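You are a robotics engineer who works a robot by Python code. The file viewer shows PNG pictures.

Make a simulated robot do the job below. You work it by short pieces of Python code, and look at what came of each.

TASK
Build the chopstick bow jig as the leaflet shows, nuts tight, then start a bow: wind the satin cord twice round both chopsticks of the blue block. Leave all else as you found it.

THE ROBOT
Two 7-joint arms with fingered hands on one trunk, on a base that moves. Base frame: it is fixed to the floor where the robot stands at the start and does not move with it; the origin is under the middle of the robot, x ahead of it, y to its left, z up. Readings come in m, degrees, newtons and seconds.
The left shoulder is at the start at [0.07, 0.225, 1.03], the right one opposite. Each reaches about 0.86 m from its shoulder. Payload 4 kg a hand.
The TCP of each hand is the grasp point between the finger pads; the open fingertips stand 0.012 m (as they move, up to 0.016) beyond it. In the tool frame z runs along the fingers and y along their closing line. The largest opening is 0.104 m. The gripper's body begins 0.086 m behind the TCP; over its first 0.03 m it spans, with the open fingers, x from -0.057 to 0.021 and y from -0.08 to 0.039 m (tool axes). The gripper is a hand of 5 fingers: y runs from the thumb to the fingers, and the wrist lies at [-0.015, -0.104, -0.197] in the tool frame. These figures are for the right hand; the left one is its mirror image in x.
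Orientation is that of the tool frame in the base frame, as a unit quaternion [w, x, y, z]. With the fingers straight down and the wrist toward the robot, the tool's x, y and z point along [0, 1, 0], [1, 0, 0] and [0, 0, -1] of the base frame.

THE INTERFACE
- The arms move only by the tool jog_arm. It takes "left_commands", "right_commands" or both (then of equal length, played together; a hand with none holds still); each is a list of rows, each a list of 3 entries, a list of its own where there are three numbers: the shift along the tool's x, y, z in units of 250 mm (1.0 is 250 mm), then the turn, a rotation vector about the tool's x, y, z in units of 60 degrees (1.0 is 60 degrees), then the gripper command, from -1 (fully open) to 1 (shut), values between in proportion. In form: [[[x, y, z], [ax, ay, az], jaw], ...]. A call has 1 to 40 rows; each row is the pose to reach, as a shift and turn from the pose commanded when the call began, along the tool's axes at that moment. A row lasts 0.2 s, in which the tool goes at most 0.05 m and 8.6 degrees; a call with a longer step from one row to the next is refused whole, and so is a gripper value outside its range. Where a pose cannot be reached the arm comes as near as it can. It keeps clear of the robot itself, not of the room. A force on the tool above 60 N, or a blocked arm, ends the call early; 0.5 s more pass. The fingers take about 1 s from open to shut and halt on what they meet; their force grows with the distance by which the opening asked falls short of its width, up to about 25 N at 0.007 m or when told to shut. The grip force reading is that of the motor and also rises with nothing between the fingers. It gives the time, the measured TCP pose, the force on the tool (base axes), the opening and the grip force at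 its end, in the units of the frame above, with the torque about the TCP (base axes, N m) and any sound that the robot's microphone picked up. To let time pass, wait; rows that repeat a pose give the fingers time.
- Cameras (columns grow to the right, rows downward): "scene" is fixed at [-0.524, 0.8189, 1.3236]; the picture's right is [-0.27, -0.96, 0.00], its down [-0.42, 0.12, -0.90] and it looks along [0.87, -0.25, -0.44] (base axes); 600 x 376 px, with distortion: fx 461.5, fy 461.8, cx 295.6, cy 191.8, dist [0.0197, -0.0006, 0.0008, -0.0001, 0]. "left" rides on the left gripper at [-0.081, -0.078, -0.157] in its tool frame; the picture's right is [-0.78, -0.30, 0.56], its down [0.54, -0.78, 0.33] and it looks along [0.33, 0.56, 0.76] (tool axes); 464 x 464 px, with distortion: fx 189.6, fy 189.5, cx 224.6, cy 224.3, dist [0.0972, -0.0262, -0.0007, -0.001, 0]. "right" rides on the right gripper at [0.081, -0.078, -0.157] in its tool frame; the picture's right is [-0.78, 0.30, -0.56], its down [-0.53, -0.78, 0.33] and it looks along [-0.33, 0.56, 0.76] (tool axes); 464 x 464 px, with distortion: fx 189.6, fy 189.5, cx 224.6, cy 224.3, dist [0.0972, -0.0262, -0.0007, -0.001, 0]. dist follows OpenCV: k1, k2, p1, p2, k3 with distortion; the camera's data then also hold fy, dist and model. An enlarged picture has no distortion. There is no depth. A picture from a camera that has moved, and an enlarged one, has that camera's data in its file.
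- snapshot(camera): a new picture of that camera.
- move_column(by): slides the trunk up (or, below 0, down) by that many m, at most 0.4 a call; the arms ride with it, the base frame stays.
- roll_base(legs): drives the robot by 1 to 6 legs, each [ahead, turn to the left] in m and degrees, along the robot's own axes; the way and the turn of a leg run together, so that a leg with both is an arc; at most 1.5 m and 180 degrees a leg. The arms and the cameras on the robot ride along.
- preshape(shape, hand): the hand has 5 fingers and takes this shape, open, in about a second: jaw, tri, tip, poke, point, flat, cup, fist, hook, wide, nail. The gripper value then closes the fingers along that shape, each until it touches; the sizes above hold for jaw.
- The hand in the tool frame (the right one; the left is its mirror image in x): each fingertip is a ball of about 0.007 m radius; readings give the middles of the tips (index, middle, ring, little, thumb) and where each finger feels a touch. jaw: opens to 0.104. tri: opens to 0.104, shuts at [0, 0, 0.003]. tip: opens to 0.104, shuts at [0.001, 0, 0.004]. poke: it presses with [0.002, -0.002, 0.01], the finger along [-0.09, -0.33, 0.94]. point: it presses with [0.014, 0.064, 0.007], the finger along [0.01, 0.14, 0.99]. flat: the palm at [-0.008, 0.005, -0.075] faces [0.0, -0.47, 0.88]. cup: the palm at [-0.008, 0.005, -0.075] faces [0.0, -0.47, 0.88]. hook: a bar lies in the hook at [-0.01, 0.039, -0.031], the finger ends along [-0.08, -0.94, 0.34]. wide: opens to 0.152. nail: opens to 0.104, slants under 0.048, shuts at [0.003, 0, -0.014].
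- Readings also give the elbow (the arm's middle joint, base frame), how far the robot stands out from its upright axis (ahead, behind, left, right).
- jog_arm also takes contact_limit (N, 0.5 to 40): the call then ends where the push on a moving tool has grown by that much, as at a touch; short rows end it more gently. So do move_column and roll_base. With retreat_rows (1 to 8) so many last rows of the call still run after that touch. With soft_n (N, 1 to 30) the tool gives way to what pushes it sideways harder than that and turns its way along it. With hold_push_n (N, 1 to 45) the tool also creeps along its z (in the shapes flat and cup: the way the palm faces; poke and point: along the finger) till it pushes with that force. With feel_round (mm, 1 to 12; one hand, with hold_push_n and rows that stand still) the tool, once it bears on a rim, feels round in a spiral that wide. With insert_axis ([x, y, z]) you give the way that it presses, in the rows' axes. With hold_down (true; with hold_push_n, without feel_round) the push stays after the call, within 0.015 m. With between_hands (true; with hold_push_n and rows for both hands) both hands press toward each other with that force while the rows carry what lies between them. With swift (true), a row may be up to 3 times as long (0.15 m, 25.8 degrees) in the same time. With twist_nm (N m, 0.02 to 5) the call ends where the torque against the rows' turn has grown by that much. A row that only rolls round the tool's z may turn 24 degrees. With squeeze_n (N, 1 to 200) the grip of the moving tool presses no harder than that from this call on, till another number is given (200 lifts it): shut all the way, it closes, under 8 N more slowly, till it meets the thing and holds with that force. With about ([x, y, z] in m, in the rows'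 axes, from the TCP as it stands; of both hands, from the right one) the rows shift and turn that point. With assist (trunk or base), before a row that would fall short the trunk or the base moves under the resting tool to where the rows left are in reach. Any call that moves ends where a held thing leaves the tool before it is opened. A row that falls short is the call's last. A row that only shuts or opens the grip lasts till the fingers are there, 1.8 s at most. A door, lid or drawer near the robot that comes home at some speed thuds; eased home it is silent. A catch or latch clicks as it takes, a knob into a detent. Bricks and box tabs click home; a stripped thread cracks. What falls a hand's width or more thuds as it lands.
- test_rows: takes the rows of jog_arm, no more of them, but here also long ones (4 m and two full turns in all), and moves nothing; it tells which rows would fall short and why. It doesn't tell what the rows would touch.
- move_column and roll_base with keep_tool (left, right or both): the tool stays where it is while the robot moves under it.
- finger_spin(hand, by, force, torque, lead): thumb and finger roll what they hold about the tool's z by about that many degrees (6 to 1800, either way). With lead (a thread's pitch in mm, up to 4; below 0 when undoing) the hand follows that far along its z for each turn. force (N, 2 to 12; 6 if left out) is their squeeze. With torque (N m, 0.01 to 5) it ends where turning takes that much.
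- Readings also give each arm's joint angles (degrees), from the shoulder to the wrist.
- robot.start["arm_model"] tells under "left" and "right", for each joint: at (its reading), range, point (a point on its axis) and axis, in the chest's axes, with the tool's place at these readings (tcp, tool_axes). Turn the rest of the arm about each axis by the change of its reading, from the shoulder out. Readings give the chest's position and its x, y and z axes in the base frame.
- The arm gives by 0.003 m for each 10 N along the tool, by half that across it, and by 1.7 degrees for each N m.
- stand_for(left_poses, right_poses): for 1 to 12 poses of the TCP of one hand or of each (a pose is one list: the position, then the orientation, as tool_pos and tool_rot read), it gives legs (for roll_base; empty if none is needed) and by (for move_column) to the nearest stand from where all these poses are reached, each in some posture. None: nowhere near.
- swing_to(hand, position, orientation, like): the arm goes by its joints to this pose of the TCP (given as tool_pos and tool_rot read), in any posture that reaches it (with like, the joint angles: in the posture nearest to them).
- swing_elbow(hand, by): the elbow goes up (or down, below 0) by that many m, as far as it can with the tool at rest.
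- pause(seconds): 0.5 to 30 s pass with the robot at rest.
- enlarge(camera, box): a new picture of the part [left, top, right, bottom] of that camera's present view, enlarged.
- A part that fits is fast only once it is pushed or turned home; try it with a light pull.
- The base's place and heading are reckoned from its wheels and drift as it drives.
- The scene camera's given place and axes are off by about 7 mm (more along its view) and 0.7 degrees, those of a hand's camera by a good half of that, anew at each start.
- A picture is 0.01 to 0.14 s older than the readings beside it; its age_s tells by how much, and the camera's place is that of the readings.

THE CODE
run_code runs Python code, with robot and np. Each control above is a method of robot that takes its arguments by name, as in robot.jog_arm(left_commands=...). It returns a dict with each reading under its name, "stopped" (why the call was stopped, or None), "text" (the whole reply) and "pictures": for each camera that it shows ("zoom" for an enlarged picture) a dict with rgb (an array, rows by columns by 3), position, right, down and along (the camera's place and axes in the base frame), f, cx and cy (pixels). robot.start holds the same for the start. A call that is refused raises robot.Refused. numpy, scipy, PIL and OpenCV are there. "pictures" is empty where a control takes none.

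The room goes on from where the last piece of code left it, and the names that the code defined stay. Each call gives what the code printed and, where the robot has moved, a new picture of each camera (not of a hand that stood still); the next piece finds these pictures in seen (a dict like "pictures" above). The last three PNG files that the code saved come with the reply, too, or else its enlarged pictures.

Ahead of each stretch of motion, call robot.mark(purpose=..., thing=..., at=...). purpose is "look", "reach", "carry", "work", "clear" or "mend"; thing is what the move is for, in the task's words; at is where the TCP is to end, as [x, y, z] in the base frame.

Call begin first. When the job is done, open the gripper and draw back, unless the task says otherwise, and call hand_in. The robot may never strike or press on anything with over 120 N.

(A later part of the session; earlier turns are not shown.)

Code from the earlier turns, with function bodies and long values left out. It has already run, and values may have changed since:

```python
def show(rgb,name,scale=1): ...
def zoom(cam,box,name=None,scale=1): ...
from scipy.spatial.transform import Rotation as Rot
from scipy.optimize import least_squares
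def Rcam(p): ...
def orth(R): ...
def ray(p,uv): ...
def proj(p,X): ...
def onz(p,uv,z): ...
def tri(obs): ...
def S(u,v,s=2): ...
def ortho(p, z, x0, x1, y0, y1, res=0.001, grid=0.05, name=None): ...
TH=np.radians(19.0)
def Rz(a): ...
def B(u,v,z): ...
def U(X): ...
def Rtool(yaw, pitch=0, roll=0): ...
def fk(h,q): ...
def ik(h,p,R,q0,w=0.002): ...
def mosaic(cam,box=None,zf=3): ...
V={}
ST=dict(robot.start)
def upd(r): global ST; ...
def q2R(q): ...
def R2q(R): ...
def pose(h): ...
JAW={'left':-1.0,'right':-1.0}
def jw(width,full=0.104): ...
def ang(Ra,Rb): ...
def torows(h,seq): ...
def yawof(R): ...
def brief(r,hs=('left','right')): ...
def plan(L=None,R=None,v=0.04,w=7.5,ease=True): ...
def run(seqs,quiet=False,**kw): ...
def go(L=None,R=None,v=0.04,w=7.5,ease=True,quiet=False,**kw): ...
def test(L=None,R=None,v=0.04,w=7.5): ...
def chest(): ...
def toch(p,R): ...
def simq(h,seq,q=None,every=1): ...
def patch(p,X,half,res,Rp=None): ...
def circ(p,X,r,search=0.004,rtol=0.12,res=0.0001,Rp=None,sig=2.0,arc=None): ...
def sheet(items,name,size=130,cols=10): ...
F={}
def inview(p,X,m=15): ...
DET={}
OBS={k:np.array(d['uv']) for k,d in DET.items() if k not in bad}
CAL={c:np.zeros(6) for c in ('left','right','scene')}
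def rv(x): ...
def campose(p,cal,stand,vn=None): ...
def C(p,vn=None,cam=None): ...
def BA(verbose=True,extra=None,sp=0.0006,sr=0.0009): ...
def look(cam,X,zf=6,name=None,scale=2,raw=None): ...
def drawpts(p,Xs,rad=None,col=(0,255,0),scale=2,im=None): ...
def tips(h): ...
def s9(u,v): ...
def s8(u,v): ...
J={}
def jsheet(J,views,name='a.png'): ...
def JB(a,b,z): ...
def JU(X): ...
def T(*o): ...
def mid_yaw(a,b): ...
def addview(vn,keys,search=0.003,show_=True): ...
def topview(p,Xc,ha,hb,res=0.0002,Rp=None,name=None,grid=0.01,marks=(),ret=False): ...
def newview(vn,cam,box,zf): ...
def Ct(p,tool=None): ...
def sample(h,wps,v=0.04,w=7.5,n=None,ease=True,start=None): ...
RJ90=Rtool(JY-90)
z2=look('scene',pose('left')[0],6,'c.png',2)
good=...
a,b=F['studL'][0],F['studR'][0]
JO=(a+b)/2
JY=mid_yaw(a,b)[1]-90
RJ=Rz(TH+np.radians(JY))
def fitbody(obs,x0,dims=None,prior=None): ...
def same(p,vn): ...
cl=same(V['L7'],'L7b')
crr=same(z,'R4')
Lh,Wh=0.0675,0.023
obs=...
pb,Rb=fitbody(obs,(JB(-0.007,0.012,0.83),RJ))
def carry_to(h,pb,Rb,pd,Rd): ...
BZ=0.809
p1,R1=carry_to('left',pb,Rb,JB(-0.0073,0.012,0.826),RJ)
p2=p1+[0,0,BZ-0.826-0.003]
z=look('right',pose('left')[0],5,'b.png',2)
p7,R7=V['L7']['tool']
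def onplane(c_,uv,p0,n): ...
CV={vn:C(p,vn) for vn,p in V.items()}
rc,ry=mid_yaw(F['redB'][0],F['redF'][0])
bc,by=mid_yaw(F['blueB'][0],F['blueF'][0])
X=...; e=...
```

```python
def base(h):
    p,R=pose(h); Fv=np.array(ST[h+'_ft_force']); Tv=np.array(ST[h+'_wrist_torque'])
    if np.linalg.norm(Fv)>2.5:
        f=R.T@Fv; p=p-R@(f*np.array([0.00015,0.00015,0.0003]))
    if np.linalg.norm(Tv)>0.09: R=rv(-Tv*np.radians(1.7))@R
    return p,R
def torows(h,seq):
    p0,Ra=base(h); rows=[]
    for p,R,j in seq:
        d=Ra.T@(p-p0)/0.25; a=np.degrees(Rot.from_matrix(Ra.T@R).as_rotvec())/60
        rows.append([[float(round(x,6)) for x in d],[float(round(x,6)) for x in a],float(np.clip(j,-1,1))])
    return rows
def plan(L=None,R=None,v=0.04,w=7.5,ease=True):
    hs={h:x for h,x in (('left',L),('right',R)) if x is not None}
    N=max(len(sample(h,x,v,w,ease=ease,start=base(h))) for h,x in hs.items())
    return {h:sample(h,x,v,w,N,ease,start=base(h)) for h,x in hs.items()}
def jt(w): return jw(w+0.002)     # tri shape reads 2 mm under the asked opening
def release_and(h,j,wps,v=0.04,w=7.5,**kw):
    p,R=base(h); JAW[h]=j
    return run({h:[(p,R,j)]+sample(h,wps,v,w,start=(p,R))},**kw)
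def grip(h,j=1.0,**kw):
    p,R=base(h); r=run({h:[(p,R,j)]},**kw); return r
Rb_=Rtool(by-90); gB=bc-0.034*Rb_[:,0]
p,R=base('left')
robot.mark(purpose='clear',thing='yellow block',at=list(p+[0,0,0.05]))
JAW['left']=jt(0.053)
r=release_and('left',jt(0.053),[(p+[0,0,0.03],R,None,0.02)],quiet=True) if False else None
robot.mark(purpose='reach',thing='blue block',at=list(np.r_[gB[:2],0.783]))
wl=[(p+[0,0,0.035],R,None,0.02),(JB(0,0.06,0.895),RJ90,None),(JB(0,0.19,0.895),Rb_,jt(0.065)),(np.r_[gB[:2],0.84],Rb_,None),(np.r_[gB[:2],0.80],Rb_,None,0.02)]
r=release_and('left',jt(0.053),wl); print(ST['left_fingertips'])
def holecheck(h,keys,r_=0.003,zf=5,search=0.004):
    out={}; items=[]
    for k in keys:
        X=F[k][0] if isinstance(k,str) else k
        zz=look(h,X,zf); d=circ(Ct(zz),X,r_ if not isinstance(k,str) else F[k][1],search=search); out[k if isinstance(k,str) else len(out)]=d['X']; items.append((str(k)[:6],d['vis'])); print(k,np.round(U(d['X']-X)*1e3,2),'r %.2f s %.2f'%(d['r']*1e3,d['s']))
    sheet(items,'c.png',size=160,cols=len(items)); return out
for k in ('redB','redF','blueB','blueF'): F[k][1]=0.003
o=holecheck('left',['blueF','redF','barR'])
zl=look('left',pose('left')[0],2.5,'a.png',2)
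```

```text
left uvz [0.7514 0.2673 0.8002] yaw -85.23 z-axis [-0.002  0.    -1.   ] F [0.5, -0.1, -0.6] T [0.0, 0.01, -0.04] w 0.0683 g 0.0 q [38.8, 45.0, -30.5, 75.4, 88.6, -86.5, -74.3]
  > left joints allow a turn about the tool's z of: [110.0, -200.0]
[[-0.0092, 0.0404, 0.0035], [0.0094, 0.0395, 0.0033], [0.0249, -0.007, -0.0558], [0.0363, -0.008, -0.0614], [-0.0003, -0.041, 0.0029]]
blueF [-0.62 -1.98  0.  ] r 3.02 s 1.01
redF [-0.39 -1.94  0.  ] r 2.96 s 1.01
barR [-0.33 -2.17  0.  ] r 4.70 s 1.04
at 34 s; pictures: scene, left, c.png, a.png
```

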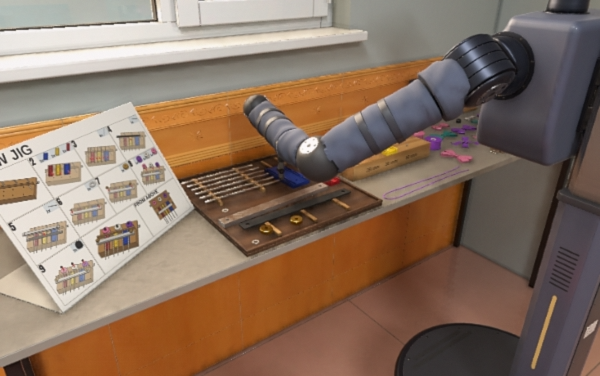

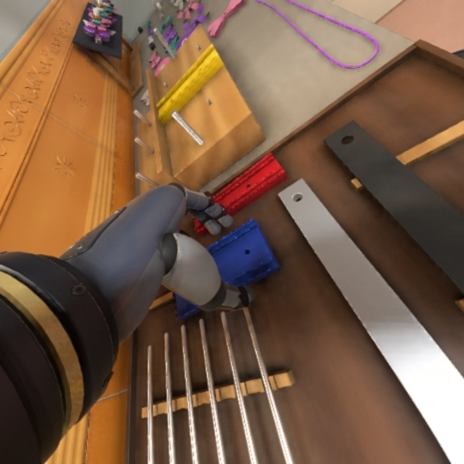

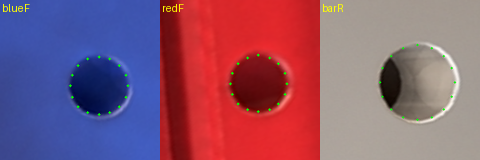

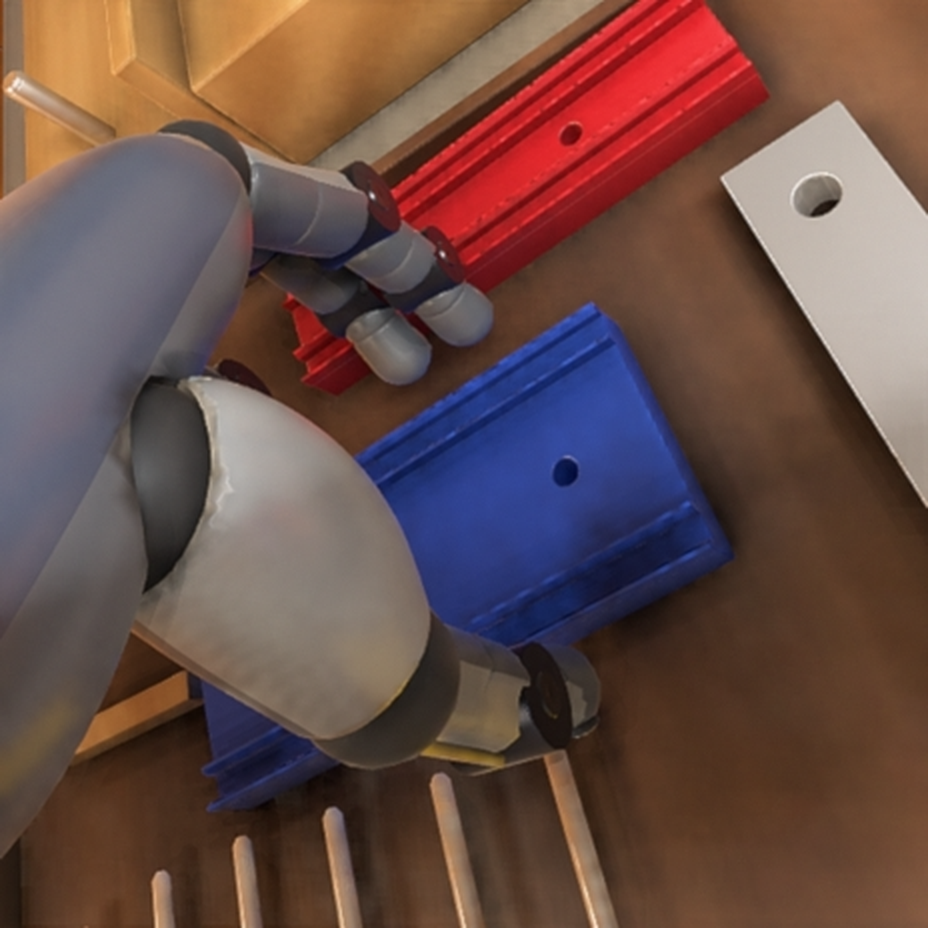

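```python
off=o['blueF']-F['blueF'][0]; g=bc+off-0.035*Rb_[:,0]; g[2]=0.7828
r=go([(g+[0,0,0.010],Rb_,None),(g,Rb_,None)],v=0.005,contact_limit=4)
if not r['stopped']:
    r=grip('left'); p,R=pose('left')
    ob=holecheck('left',['blueF'])
    robot.mark(purpose='carry',thing='blue block',at=list(JB(-0.042,-0.078,0.824)))
    RJ90=Rtool(JY-90); hov=JB(-0.0073-0.035,-0.0778,0.847)
    wl=[(p+[0,0,0.035],R,None,0.015),(B(0.735,0.22,0.89),R,None),(JB(-0.042,0.14,0.90),RJ90,None),(JB(-0.043,-0.06,0.885),RJ90,None),(hov+[0,0,0.015],RJ90,None,0.025),(hov,RJ90,None,0.015)]
    if ST['left_width']>0.045:
        r=go(wl)
        cp=newview('L8','left',[150,130,370,420],6); show(V['L8']['rgb'],'a.png',0.8)
        z=look('right',JB(-0.007,-0.078,0.84),4,'b.png',2)
```

```text
left uvz [0.7489 0.2653 0.7823] yaw -84.87 z-axis [-0.004  0.    -1.   ] F [0.2, -0.3, -0.1] T [0.0, 0.01, 0.01] w 0.0683 g 0.1 q [37.3, 44.3, -30.8, 74.5, 87.8, -84.7, -75.2]
  > left joints allow a turn about the tool's z of: [110.0, -160.0]
left uvz [0.7491 0.2654 0.7823] yaw -84.87 z-axis [-0.004  0.    -1.   ] F [-0.1, -0.5, 1.1] T [-0.02, 0.02, 0.03] w 0.0542 g 24.9 q [37.3, 44.3, -30.8, 74.6, 87.8, -84.6, -75.2]
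  > left_mean force: [0.03, 0.07, 0.01]
  > left_touch: [[-0.0085, 0.0292, 0.0037], [0.0087, 0.03, 0.0036], -, -, [-0.0002, -0.0307, 0.0021]]
  > right_mean force: [0.05, 0.25, 0.05]
  > left joints allow a turn about the tool's z of: [110.0, -160.0]
blueF [-1.55 -0.43  0.  ] r 3.03 s 1.02
left uvz [ 0.7059 -0.1277  0.8455] yaw -88.72 z-axis [ 0.002 -0.    -1.   ] F [0.2, 0.1, -0.4] T [0.02, -0.02, 0.0] w 0.0485 g 25.2 q [50.2, 8.6, -53.6, 86.9, 64.5, -78.1, -30.3]
  > left_touch: [[-0.009, 0.0296, 0.0037], [0.0087, 0.0288, 0.0036], -, -, [-0.0002, -0.0308, 0.0035]]
  > left joints allow a turn about the tool's z of: [90.0, -110.0]
at 40 s; pictures: scene, left, c.png, a.png, b.png
```

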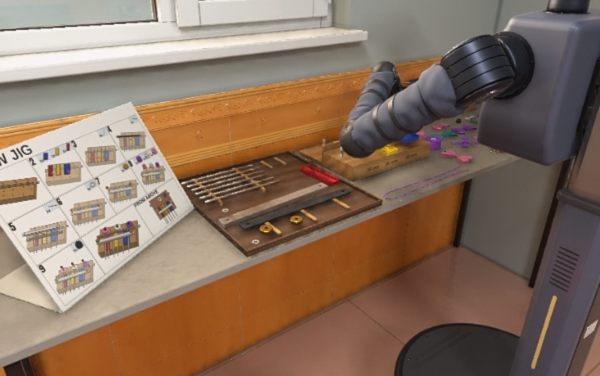

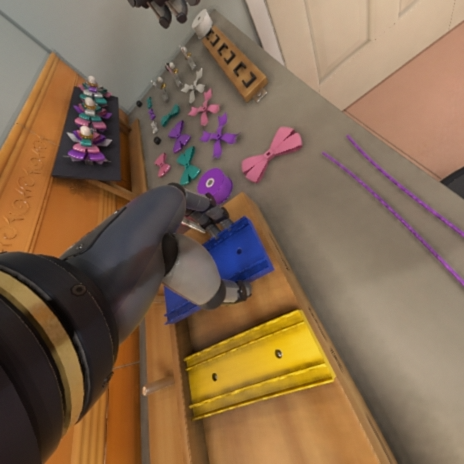

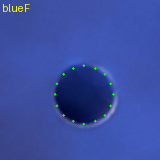

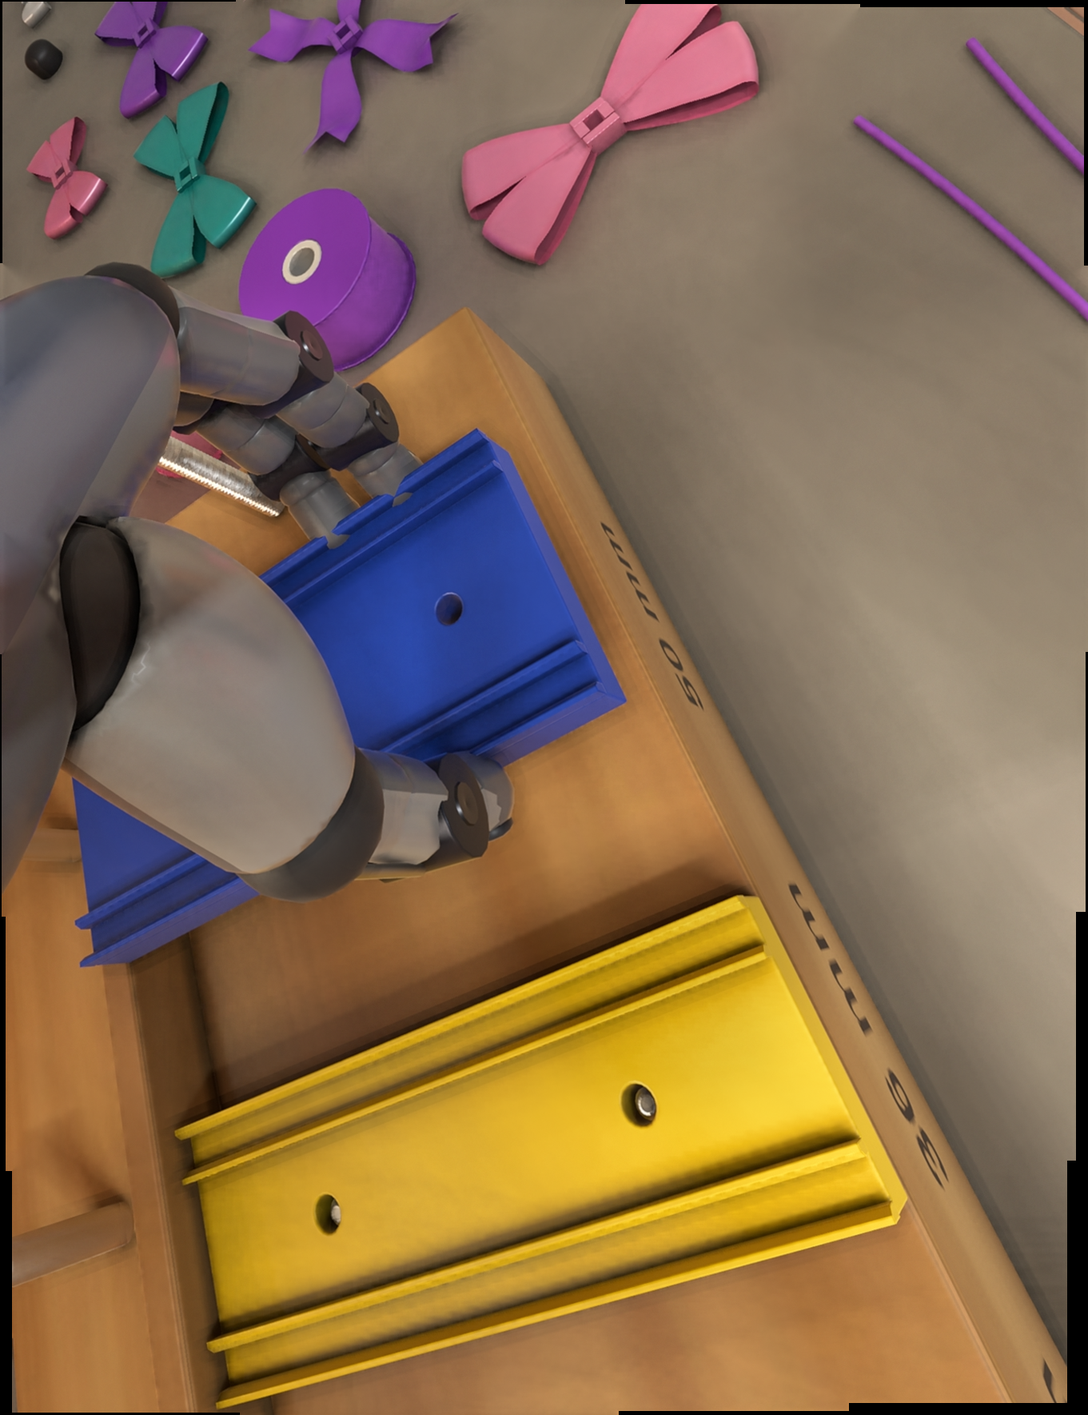

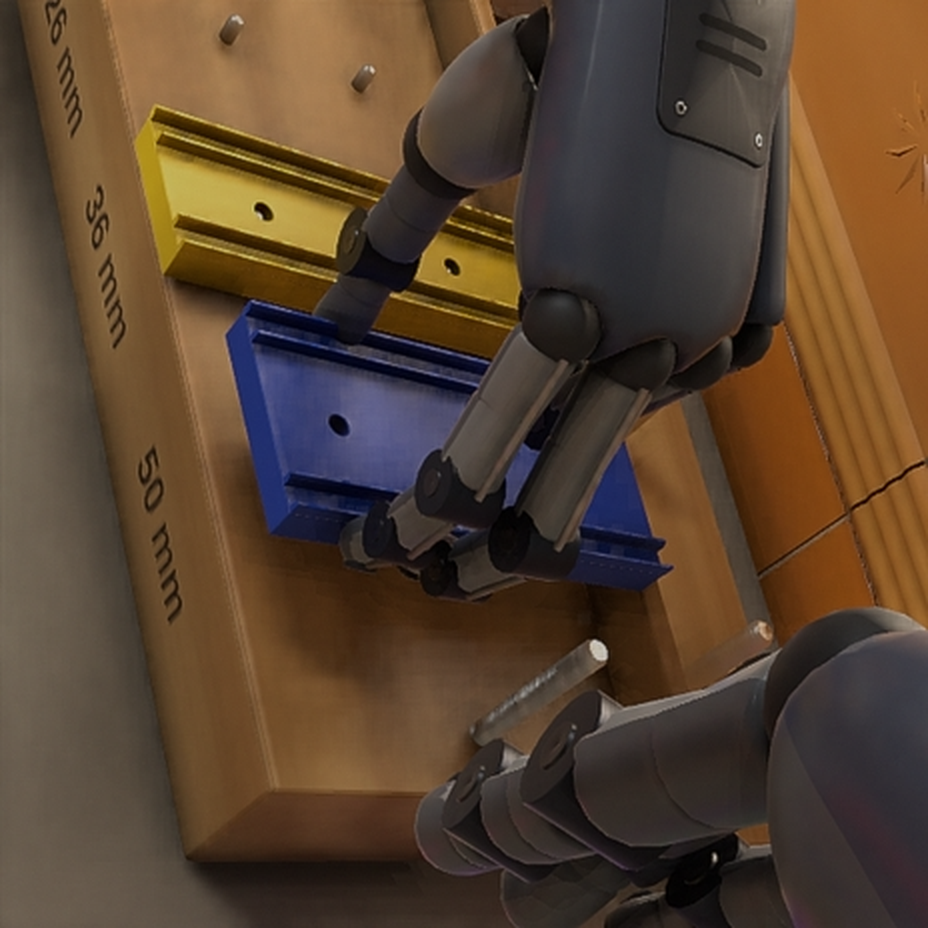

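```python
def resect(c_,obs,sp=0.0008,sr=0.0012,verbose=True):
    R0_=Rcam(c_); o0=c_['position']
    def mk(x):
        q=dict(c_); R=rv(x[:3])@R0_; q.update(position=o0+x[3:],right=R[:,0],down=R[:,1],along=R[:,2]); return q
    def f(x):
        q=mk(x); out=[]
        for X,uv in obs: out+=list((proj(q,X)[0]-uv)*((X-o0)@R0_[:,2])/q['f']/0.00025)
        return np.r_[out,x[:3]/sr,x[3:]/sp]
    s=least_squares(f,np.zeros(6),x_scale=0.001,loss='soft_l1',f_scale=2)
    if verbose: print('resect shift',np.round(s.x[3:]*1e3,2),np.round(np.degrees(s.x[:3]),2),'res',np.round(s.fun[:-6]*0.25,2))
    return mk(s.x)
def autoresect(p,keys,search=0.003,name=None):
    c_=C(p); obs=[]; items=[]
    for k in keys:
        X,r_=F[k]
        if inview(c_,X):
            d=circ(c_,X,r_,search=search); obs.append((X,d['uv'])); items.append((k,d['vis']))
    if name: sheet(items,name,size=160,cols=len(items))
    return resect(c_,obs)
crr=same(z,'R4')
for k,a_ in (('yJF',-0.0423),('yJB',0.0277)):
    d=circ(crr,JB(a_,0.012,0.8192),0.003,search=0.002); d2=circ(C(V['L8']),JB(a_,0.012,0.8192),0.003,search=0.003)
    X,e=tri([(crr,d['uv']),(C(V['L8']),d2['uv'])]); print(k,JU(d['X']),JU(d2['X']),JU(X)); F[k]=[d['X'],0.003]
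cl=autoresect(V['L8'],['yJF','yJB','purple'],name='c.png')
Wh=0.030
obs=[(cl,s8(449,608),(-.045,0,.010)),(cl,s8(477,429),(-Lh,-Wh,.014)),(cl,s8(626,701),(-Lh,Wh,0)),(cl,s8(79,966),(Lh,Wh,.014)),
(crr,S(338,424),(-.045,0,.010)),(crr,S(251,300),(-Lh,Wh,.014)),(crr,S(226,333),(-Lh,Wh,0)),(crr,S(272,532),(-Lh,-Wh,0)),(crr,S(673,569),(Lh,-Wh,.014)),(crr,S(639,590),(Lh,-Wh,0))]
pb,Rb=fitbody(obs,(JB(-0.007,-0.078,0.83),RJ)); print(JU(pb),np.degrees(Rot.from_matrix(RJ.T@Rb).as_rotvec()))
```

```text
yJF [-0.0415  0.0127  0.8192] [-0.0416  0.011   0.8192] [-0.0425  0.011   0.8208]
yJB [0.0289 0.0127 0.8192] [0.0283 0.0109 0.8192] [0.027  0.0108 0.821 ]
resect shift [-1.    1.38  1.36] [0.   0.   0.01] res [-0.02  0.03  0.05  0.16 -0.02 -0.15]
res mm [-0.13  0.17 -0.01 -0.02  0.13  0.    0.36 -0.12  0.36  0.1   0.24 -0.27 -0.08 -0.16 -0.47  0.43 -0.19 -0.31  0.49  0.17]
[-0.0061 -0.0758  0.8309] [0.2612 0.7338 0.0851]
at 40 s; pictures: c.png
```

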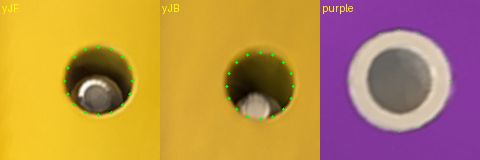

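```python
for k,a_ in (('yJF',-0.0423),('yJB',0.0277)):
    d=circ(crr,JB(a_,0.012,0.8200),0.003,search=0.002); F[k]=[d['X'],0.003]; print(JU(d['X']))
cl=autoresect(V['L8'],['yJF','yJB','purple'])
obs=[((cl if o[0] is not crr else crr),o[1],(o[2][0],o[2][1],o[2][2]*1.04)) for o in obs]
pb,Rb=fitbody(obs,(JB(-0.007,-0.078,0.83),RJ)); print(JU(pb),np.degrees(Rot.from_matrix(RJ.T@Rb).as_rotvec()))
BZ=0.8094
p1,R1=carry_to('left',pb,Rb,JB(-0.0073,-0.0778,0.826),RJ); p2=p1+[0,0,BZ-0.826-0.003]
r=go([(p1,R1,None),(p2,R1,None)],v=0.005,contact_limit=10)
print('block bottom ~',pose('left')[0][2]-p1[2]+0.826)
z=look('right',JB(-0.007,-0.078,0.82),5,'b.png',2); zl=look('left',JB(-0.02,-0.07,0.82),2.2,'a.png',2)
```

```text
[-0.0421  0.0118  0.82  ]
[0.0281 0.0119 0.82  ]
resect shift [-0.66  0.65  0.77] [ 0.   -0.01  0.03] res [ 0.14 -0.09 -0.07  0.15 -0.05 -0.04]
res mm [-0.16  0.19 -0.17 -0.34  0.48  0.18  0.1   0.24  0.43  0.02  0.32 -0.46 -0.29  0.07 -0.54  0.51  0.01 -0.29  0.28  0.55]
[-0.0065 -0.0761  0.8309] [-0.0476  0.8998  0.0505]
left uvz [ 0.706  -0.1287  0.8332] yaw -88.83 z-axis [ 0.021  0.005 -1.   ] F [1.2, 0.1, 1.1] T [0.03, -0.03, -0.01] w 0.0483 g 25.3 q [49.1, 8.6, -54.4, 86.7, 63.0, -76.5, -31.0]
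  > left_touch: [[-0.0088, 0.0277, 0.004], [0.0081, 0.0287, 0.0023], -, -, [0.0013, -0.0315, 0.0036]]
  > left joints allow a turn about the tool's z of: [90.0, -110.0]
  > stopped in row 7 (left hand): the force on the tool changed by as much as was asked; the commanded pose now lies on the row's line, as far along as the tool got
STOPPED stopped in row 7 (left hand): the force on the tool changed by as much as was asked; the commanded pose now lies on the row's line, as far along as the tool got
block bottom ~ 0.8191368276482127
at 42 s; pictures: scene, left, b.png, a.png
```

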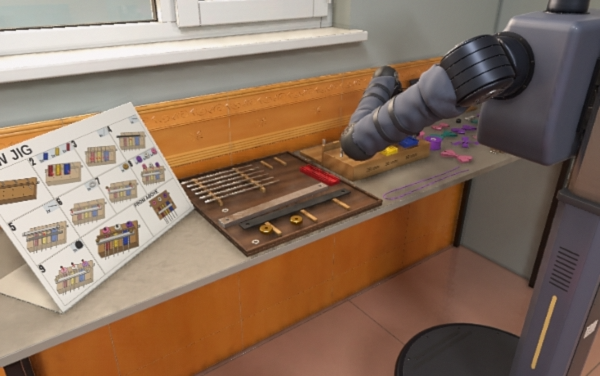

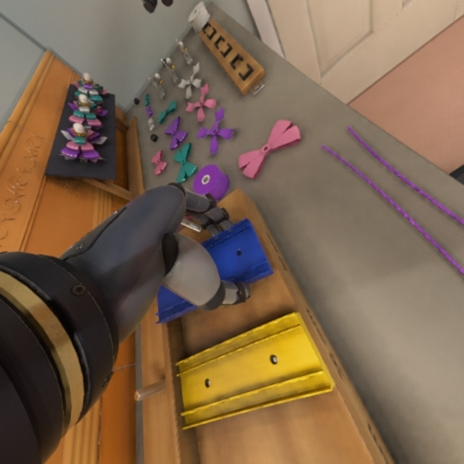

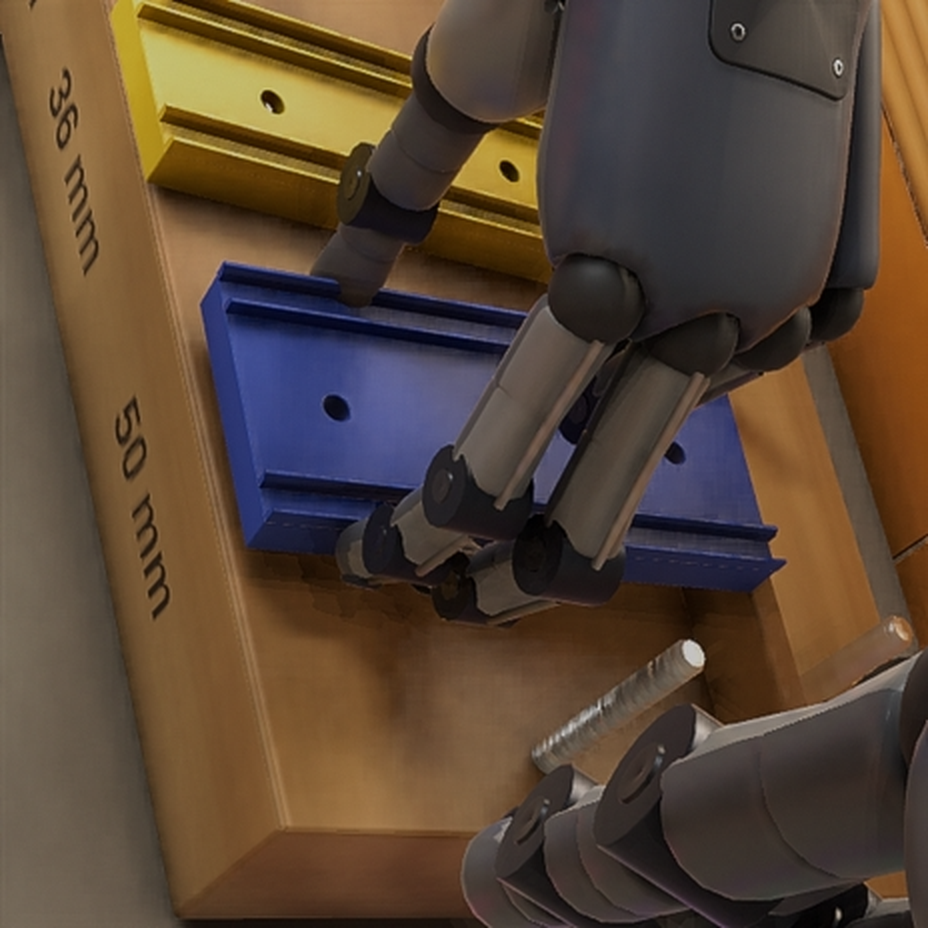

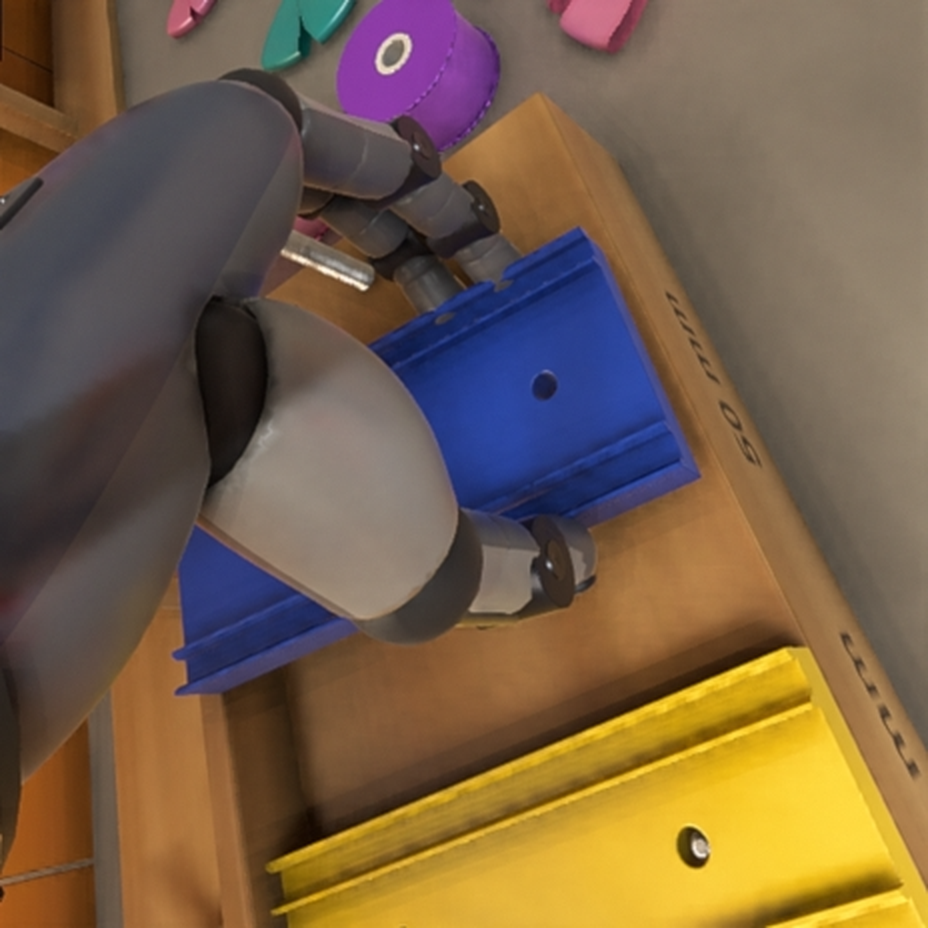

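```python
crr=same(z,'R4'); zl['tool']=pose('left')
cl=C(zl); ob=[]
for k in ('yJF','purple'):
    d=circ(cl,F[k][0],F[k][1]); ob.append((F[k][0],d['uv']))
cl=resect(cl,ob)
Hh=0.0145; Hp=0.0105
obs=[(cl,S(544,385),(-.045,0,Hp)),(cl,S(580,226),(-Lh,-Wh,Hh)),(cl,S(699,476),(-Lh,Wh,0)),(cl,S(174,694),(Lh,Wh,Hh)),
(crr,S(337,407),(-.045,0,Hp)),(crr,S(673,452),(.045,0,Hp)),(crr,S(223,262),(-Lh,Wh,Hh)),(crr,S(200,303),(-Lh,Wh,0)),(crr,S(246,544),(-Lh,-Wh,0)),(crr,S(786,562),(Lh,-Wh,Hh)),(crr,S(751,591),(Lh,-Wh,0))]
pb,Rb=fitbody(obs,(JB(-0.007,-0.078,0.825),RJ)); print(JU(pb),np.degrees(Rot.from_matrix(RJ.T@Rb).as_rotvec()))
print('rear bottom',JU(pb+Rb@[Lh,0,0]),'front hole bottom',JU(pb+Rb@[-.045,0,0]))
topview(cl,JB(0.05,-0.02,0.8293),0.03,0.06,0.0001,RJ,'a.png',grid=0.005)
topview(CV['R2'],JB(0.05,0.09,0.8293),0.03,0.06,0.0001,RJ,'b.png',grid=0.005)
```

```text
resect shift [0.28 0.36 0.2 ] [-0.   -0.02  0.03] res [ 0.06 -0.   -0.09  0.03]
res mm [-0.36  0.07 -0.58 -0.3   0.52  0.45 -0.32  0.22 -0.2  -0.15 -0.09  0.08 -0.06 -0.37 -0.45  0.15 -0.13  0.43  0.21 -0.04 -0.08  0.44]
[-0.0053 -0.0782  0.8233] [-0.866  -6.0584 -1.7423]
rear bottom [ 0.0618 -0.0802  0.8305] front hole bottom [-0.05   -0.0769  0.8186]
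at 42 s; pictures: a.png, b.png
```

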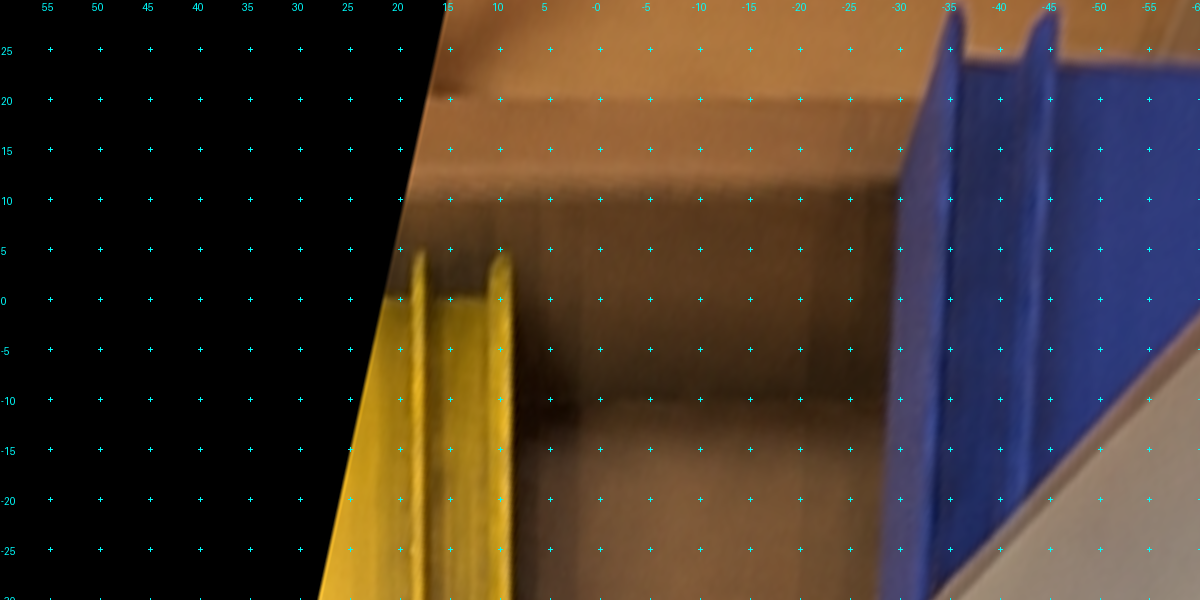

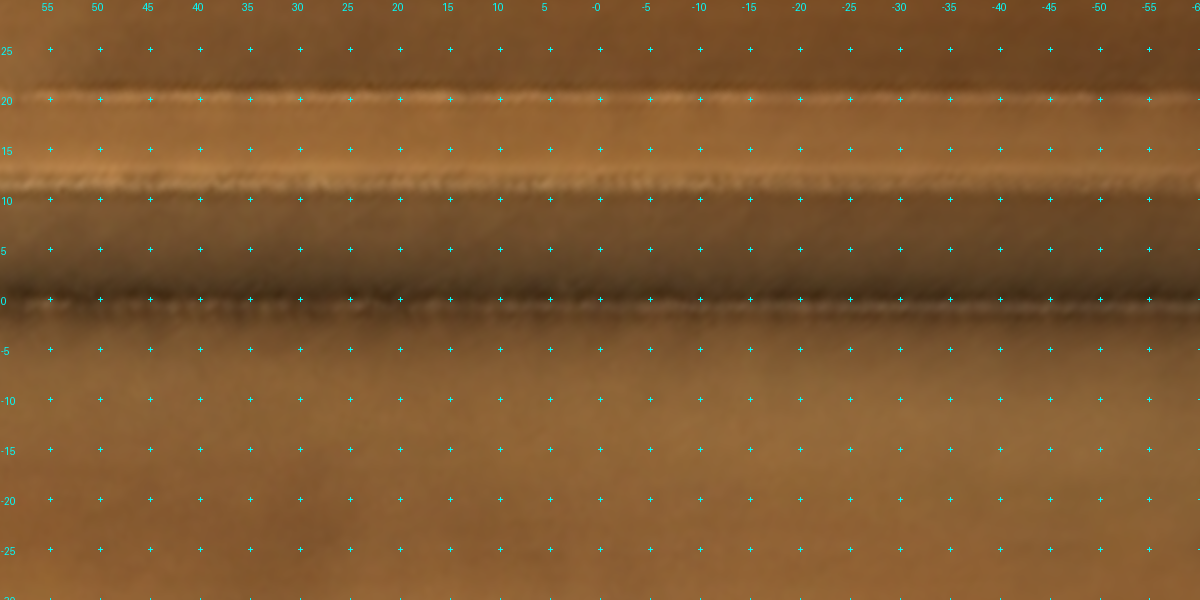

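```python
robot.mark(purpose='mend',thing='blue block',at=list(JB(-0.043,-0.078,0.836)))
p,R=pose('left')
p1,R1=carry_to('left',pb,Rb,JB(-0.0088,-0.0778,0.8225),RJ)
r=go([(p+RJ@[-0.0035,0,0.003],R,None),(p1,R1,None)],v=0.004,w=3,contact_limit=8)
z=look('right',JB(-0.007,-0.078,0.82),5,'b.png',2); zl=look('left',JB(-0.02,-0.07,0.82),2.2,'a.png',2)
```

```text
left uvz [ 0.704  -0.1287  0.8346] yaw -87.34 z-axis [-0.087  0.012 -0.996] F [0.3, 0.1, -0.1] T [0.03, -0.04, -0.02] w 0.0483 g 25.0 q [50.2, 7.0, -53.2, 82.5, 66.6, -79.4, -29.6]
  > left_touch: [[-0.0089, 0.0286, 0.0035], [0.0083, 0.028, 0.0029], -, -, [-0.0012, -0.032, 0.003]]
  > left joints allow a turn about the tool's z of: [80.0, -110.0]
at 43 s; pictures: scene, left, b.png, a.png
```

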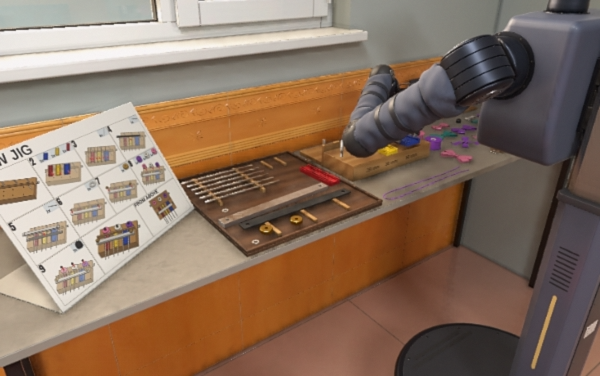

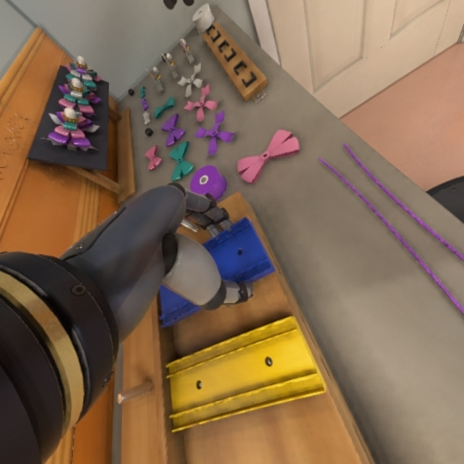

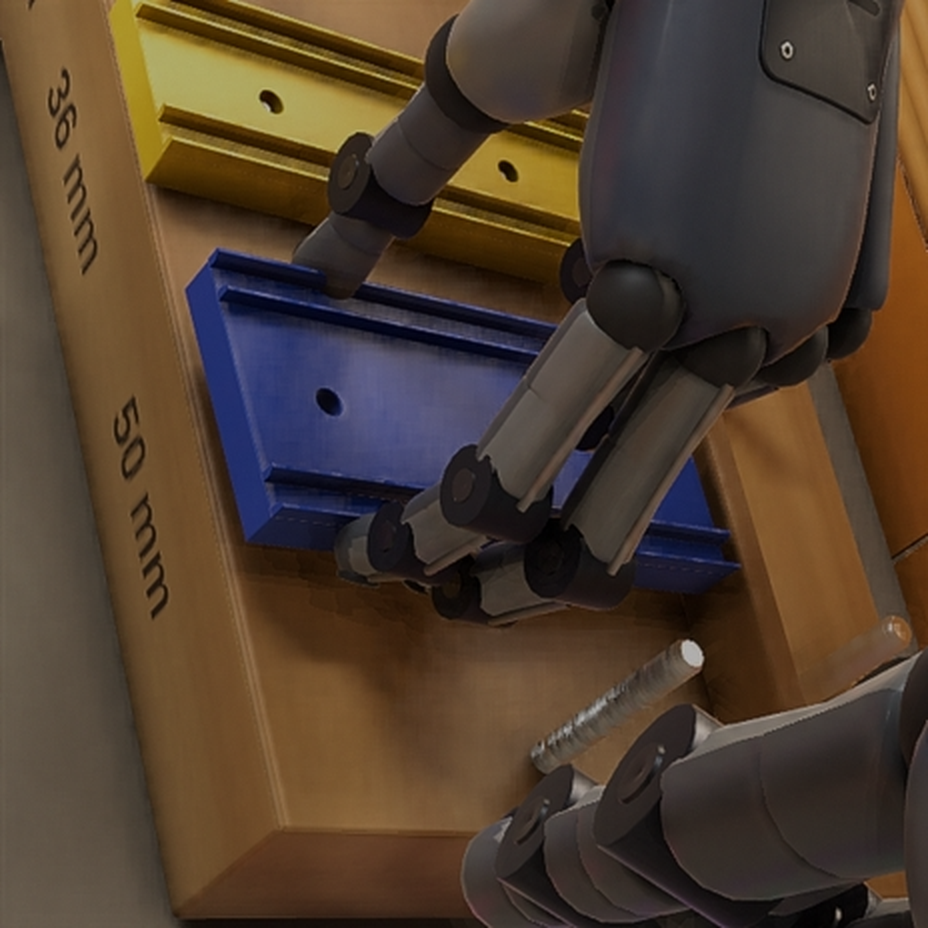

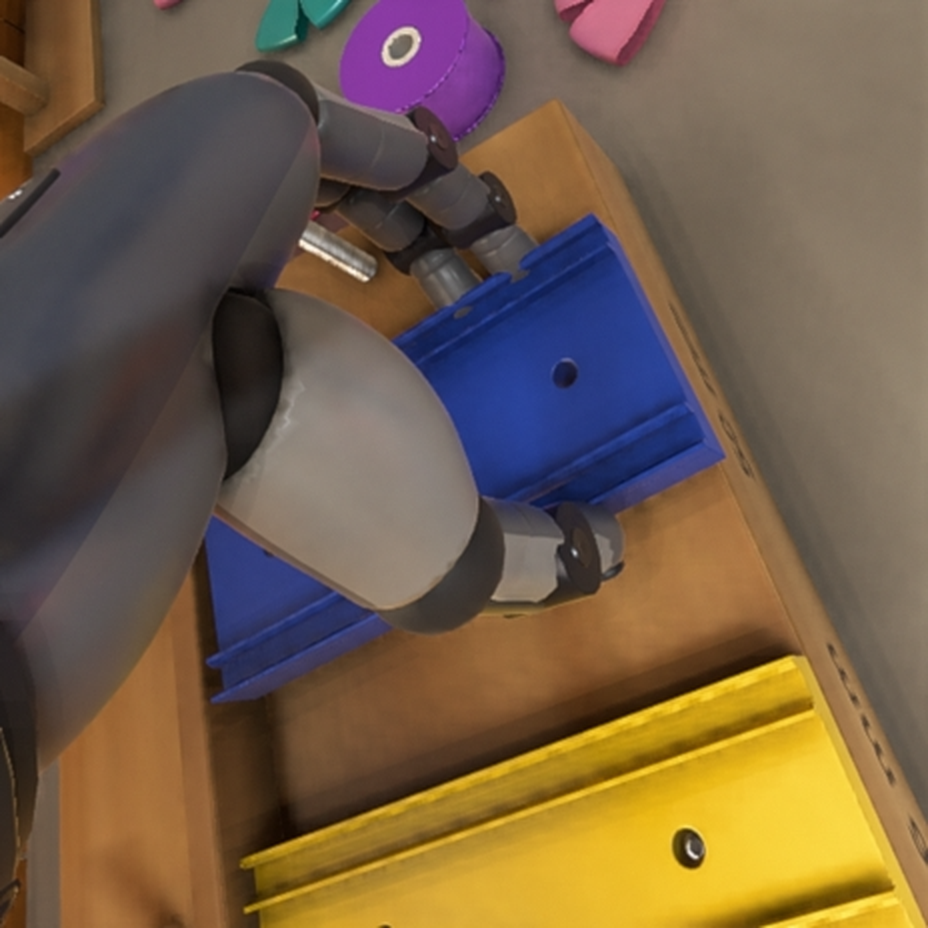

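```python
def ares(p,keys,search=0.003,verbose=True):
    c_=C(p); ob=[]
    for k in keys:
        if inview(c_,F[k][0]):
            d=circ(c_,F[k][0],F[k][1],search=search); ob.append((F[k][0],d['uv']))
    return resect(c_,ob,verbose=verbose)
crr=ares(z,['yJF','yJB','studR']); cl=ares(zl,['yJF','purple'])
obs=[(cl,S(565,373),(-.045,0,Hp)),(cl,S(591,212),(-Lh,-Wh,Hh)),(cl,S(724,457),(-Lh,Wh,0)),(cl,S(210,701),(Lh,Wh,Hh)),
(crr,S(329,402),(-.045,0,Hp)),(crr,S(216,248),(-Lh,Wh,Hh)),(crr,S(185,291),(-Lh,Wh,0)),(crr,S(246,540),(-Lh,-Wh,0)),(crr,S(739,566),(Lh,-Wh,Hh)),(crr,S(706,593),(Lh,-Wh,0))]
pb,Rb=fitbody(obs,(JB(-0.007,-0.078,0.825),RJ)); print(JU(pb),np.degrees(Rot.from_matrix(RJ.T@Rb).as_rotvec()))
```

```text
resect shift [-0.07 -0.01  0.04] [-0.01  0.    0.01] res [-0.01 -0.04 -0.04  0.04  0.04 -0.  ]
resect shift [1.29 0.64 0.91] [-0.01 -0.05  0.05] res [ 0.04  0.03 -0.17  0.02]
res mm [-0.27  0.05  0.03 -0.08  0.61  0.18 -0.12  0.06  0.09 -0.16  0.17  0.02 -0.35 -0.08  0.21  0.36  0.94 -0.15 -0.85  0.36]
[-0.0102 -0.0765  0.8199] [-0.3191  1.6681  2.02  ]
at 43 s; pictures: none, as the robot has not moved
```

```python
robot.mark(purpose='carry',thing='blue block',at=list(JB(-0.042,-0.078,0.822)))
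p1,R1=carry_to('left',pb,Rb,JB(-0.0075,-0.0778,0.8205),RJ)
r=go([(p1,R1,None)],v=0.003,w=2)
z=look('right',JB(-0.007,-0.078,0.82),5,'b.png',2); zl=look('left',JB(-0.02,-0.07,0.82),2.2,'a.png',2)
```

```text
left uvz [ 0.7054 -0.1306  0.8345] yaw -89.35 z-axis [-0.061  0.024 -0.998] F [0.1, 0.8, -1.3] T [0.01, 0.04, 0.01] w 0.0476 g 25.2 q [50.8, 6.7, -53.8, 82.1, 66.5, -79.5, -31.4]
  > left_touch: [[-0.0091, 0.0275, 0.0039], [0.0094, 0.0277, 0.0038], -, -, [-0.001, -0.0319, 0.0031]]
  > left joints allow a turn about the tool's z of: [80.0, -110.0]
at 44 s; pictures: scene, b.png, a.png
```

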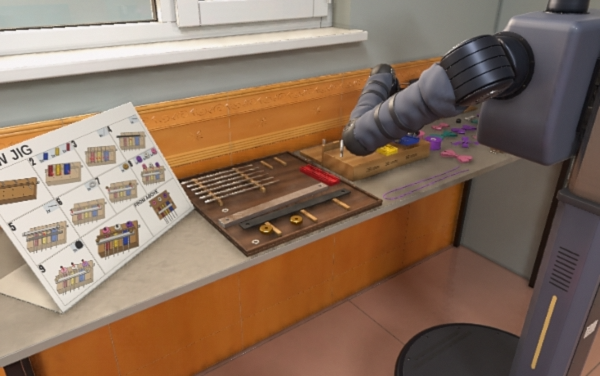

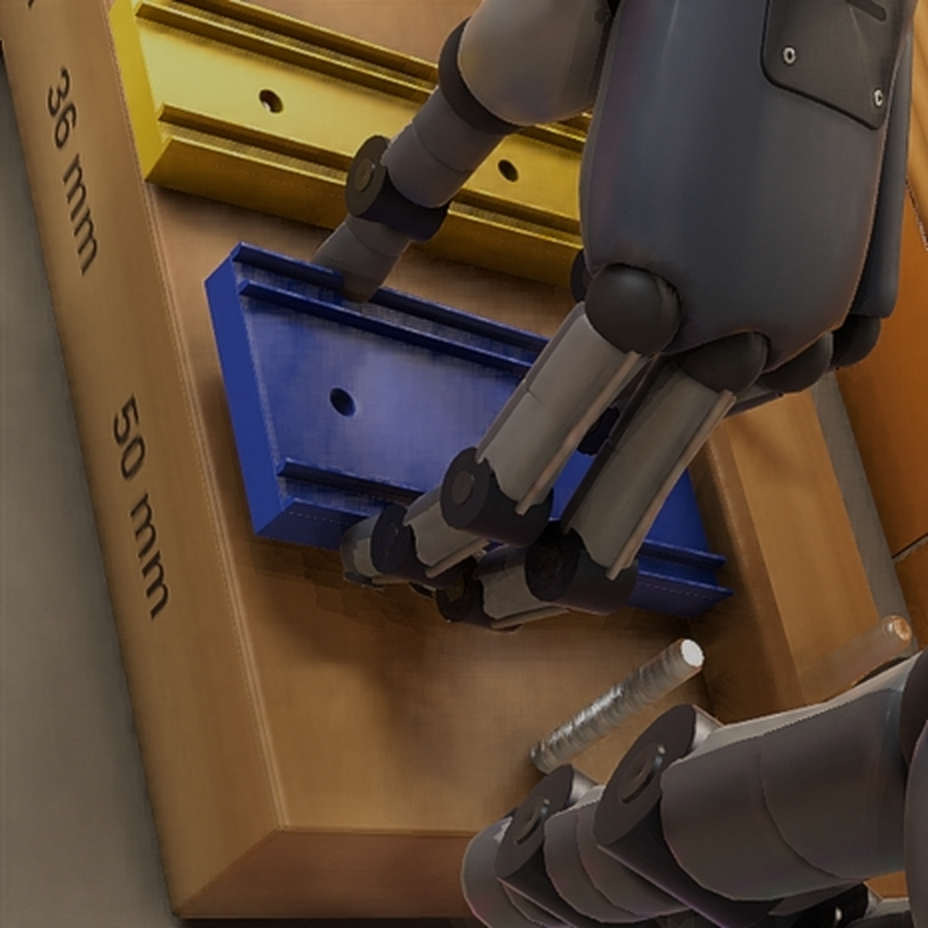

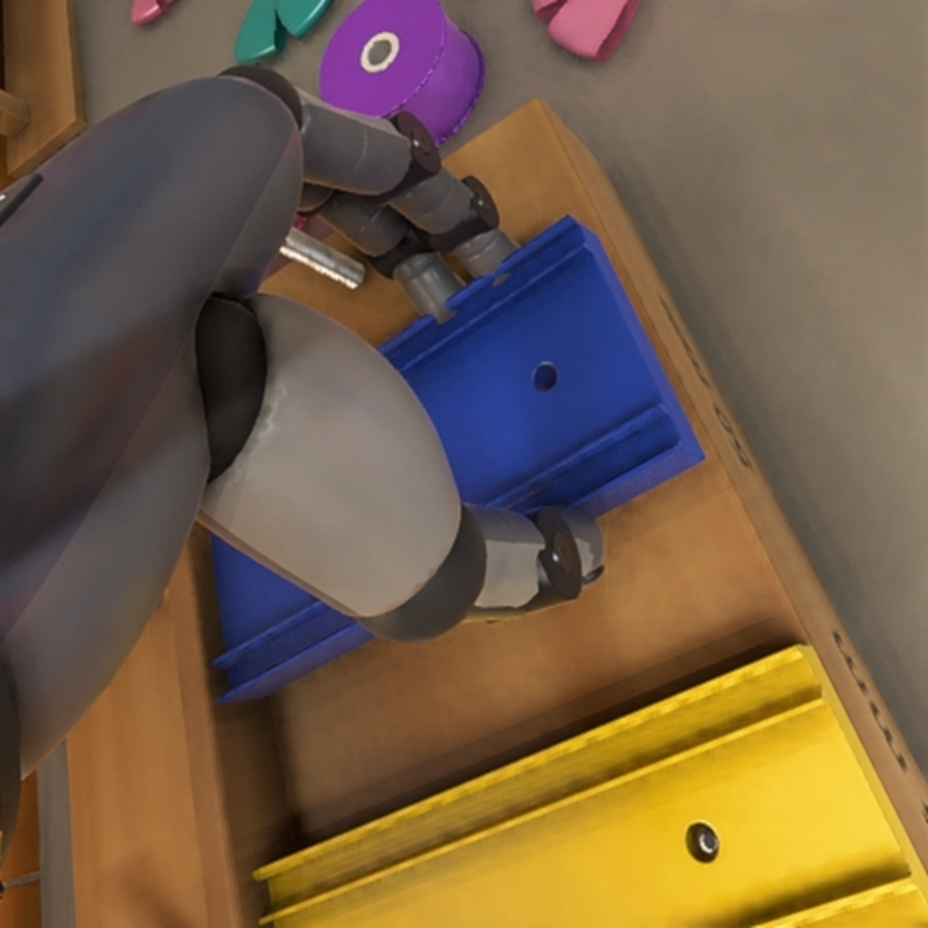

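```python
crr=ares(z,['yJF','yJB','studR']); cl=ares(zl,['yJF','purple'])
obs=[(cl,S(544,375),(-.045,0,Hp)),(cl,S(568,214),(-Lh,-Wh,Hh)),(cl,S(705,458),(-Lh,Wh,0)),(cl,S(219,701),(Lh,Wh,Hh)),
(crr,S(342,402),(-.045,0,Hp)),(crr,S(240,242),(-Lh,Wh,Hh)),(crr,S(204,282),(-Lh,Wh,0)),(crr,S(255,533),(-Lh,-Wh,0)),(crr,S(733,592),(Lh,-Wh,Hh)),(crr,S(697,616),(Lh,-Wh,0))]
pb,Rb=fitbody(obs,(JB(-0.007,-0.078,0.825),RJ)); print(JU(pb),np.degrees(Rot.from_matrix(RJ.T@Rb).as_rotvec()))
print('rear hole bottom',JU(pb+Rb@[.045,0,0]),'front hole bottom',JU(pb+Rb@[-.045,0,0]),'rear top',JU(pb+Rb@[Lh,0,Hh]))
```

```text
resect shift [-0.04 -0.04  0.04] [-0.    0.    0.01] res [-0.01 -0.02 -0.03  0.01  0.04  0.01]
resect shift [0.12 0.72 0.16] [-0.   -0.02  0.09] res [ 0.2  -0.03 -0.22  0.08]
res mm [ 0.03  0.3  -0.14 -0.34  0.6   0.06 -0.39  0.3   0.24 -0.2   0.   -0.11 -0.33  0.03  0.18  0.35  0.75 -0.1  -0.8   0.62]
[-0.0079 -0.0779  0.8183] [0.7522 4.8814 0.1485]
rear hole bottom [ 0.0369 -0.0777  0.8144] front hole bottom [-0.0527 -0.078   0.8221] rear top [ 0.0606 -0.0779  0.827 ]
at 44 s; pictures: none, as the robot has not moved
```

```python
p,R=pose('left'); D=rv(RJ@np.radians([-0.7,-3.0,0])); p2=p+[0,0,-0.0118-0.003]
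r=go([(p2,D@R,None)],v=0.004,contact_limit=10)
z=look('right',JB(-0.007,-0.078,0.82),5,'b.png',2); zl=look('left',JB(-0.02,-0.07,0.82),2.2,'a.png',2)
```

```text
left uvz [ 0.7058 -0.1307  0.8232] yaw -89.19 z-axis [-0.002  0.011 -1.   ] F [-0.7, 1.9, 5.0] T [-0.07, -0.02, 0.07] w 0.047 g 24.9 q [48.8, 7.9, -54.7, 84.5, 63.7, -76.2, -32.3]
  > left_touch: [[-0.0086, 0.0284, 0.0039], [0.0095, 0.0277, 0.0024], -, -, [-0.0003, -0.0317, 0.0026]]
  > left joints allow a turn about the tool's z of: [80.0, -110.0]
at 46 s; pictures: scene, left, b.png, a.png
```

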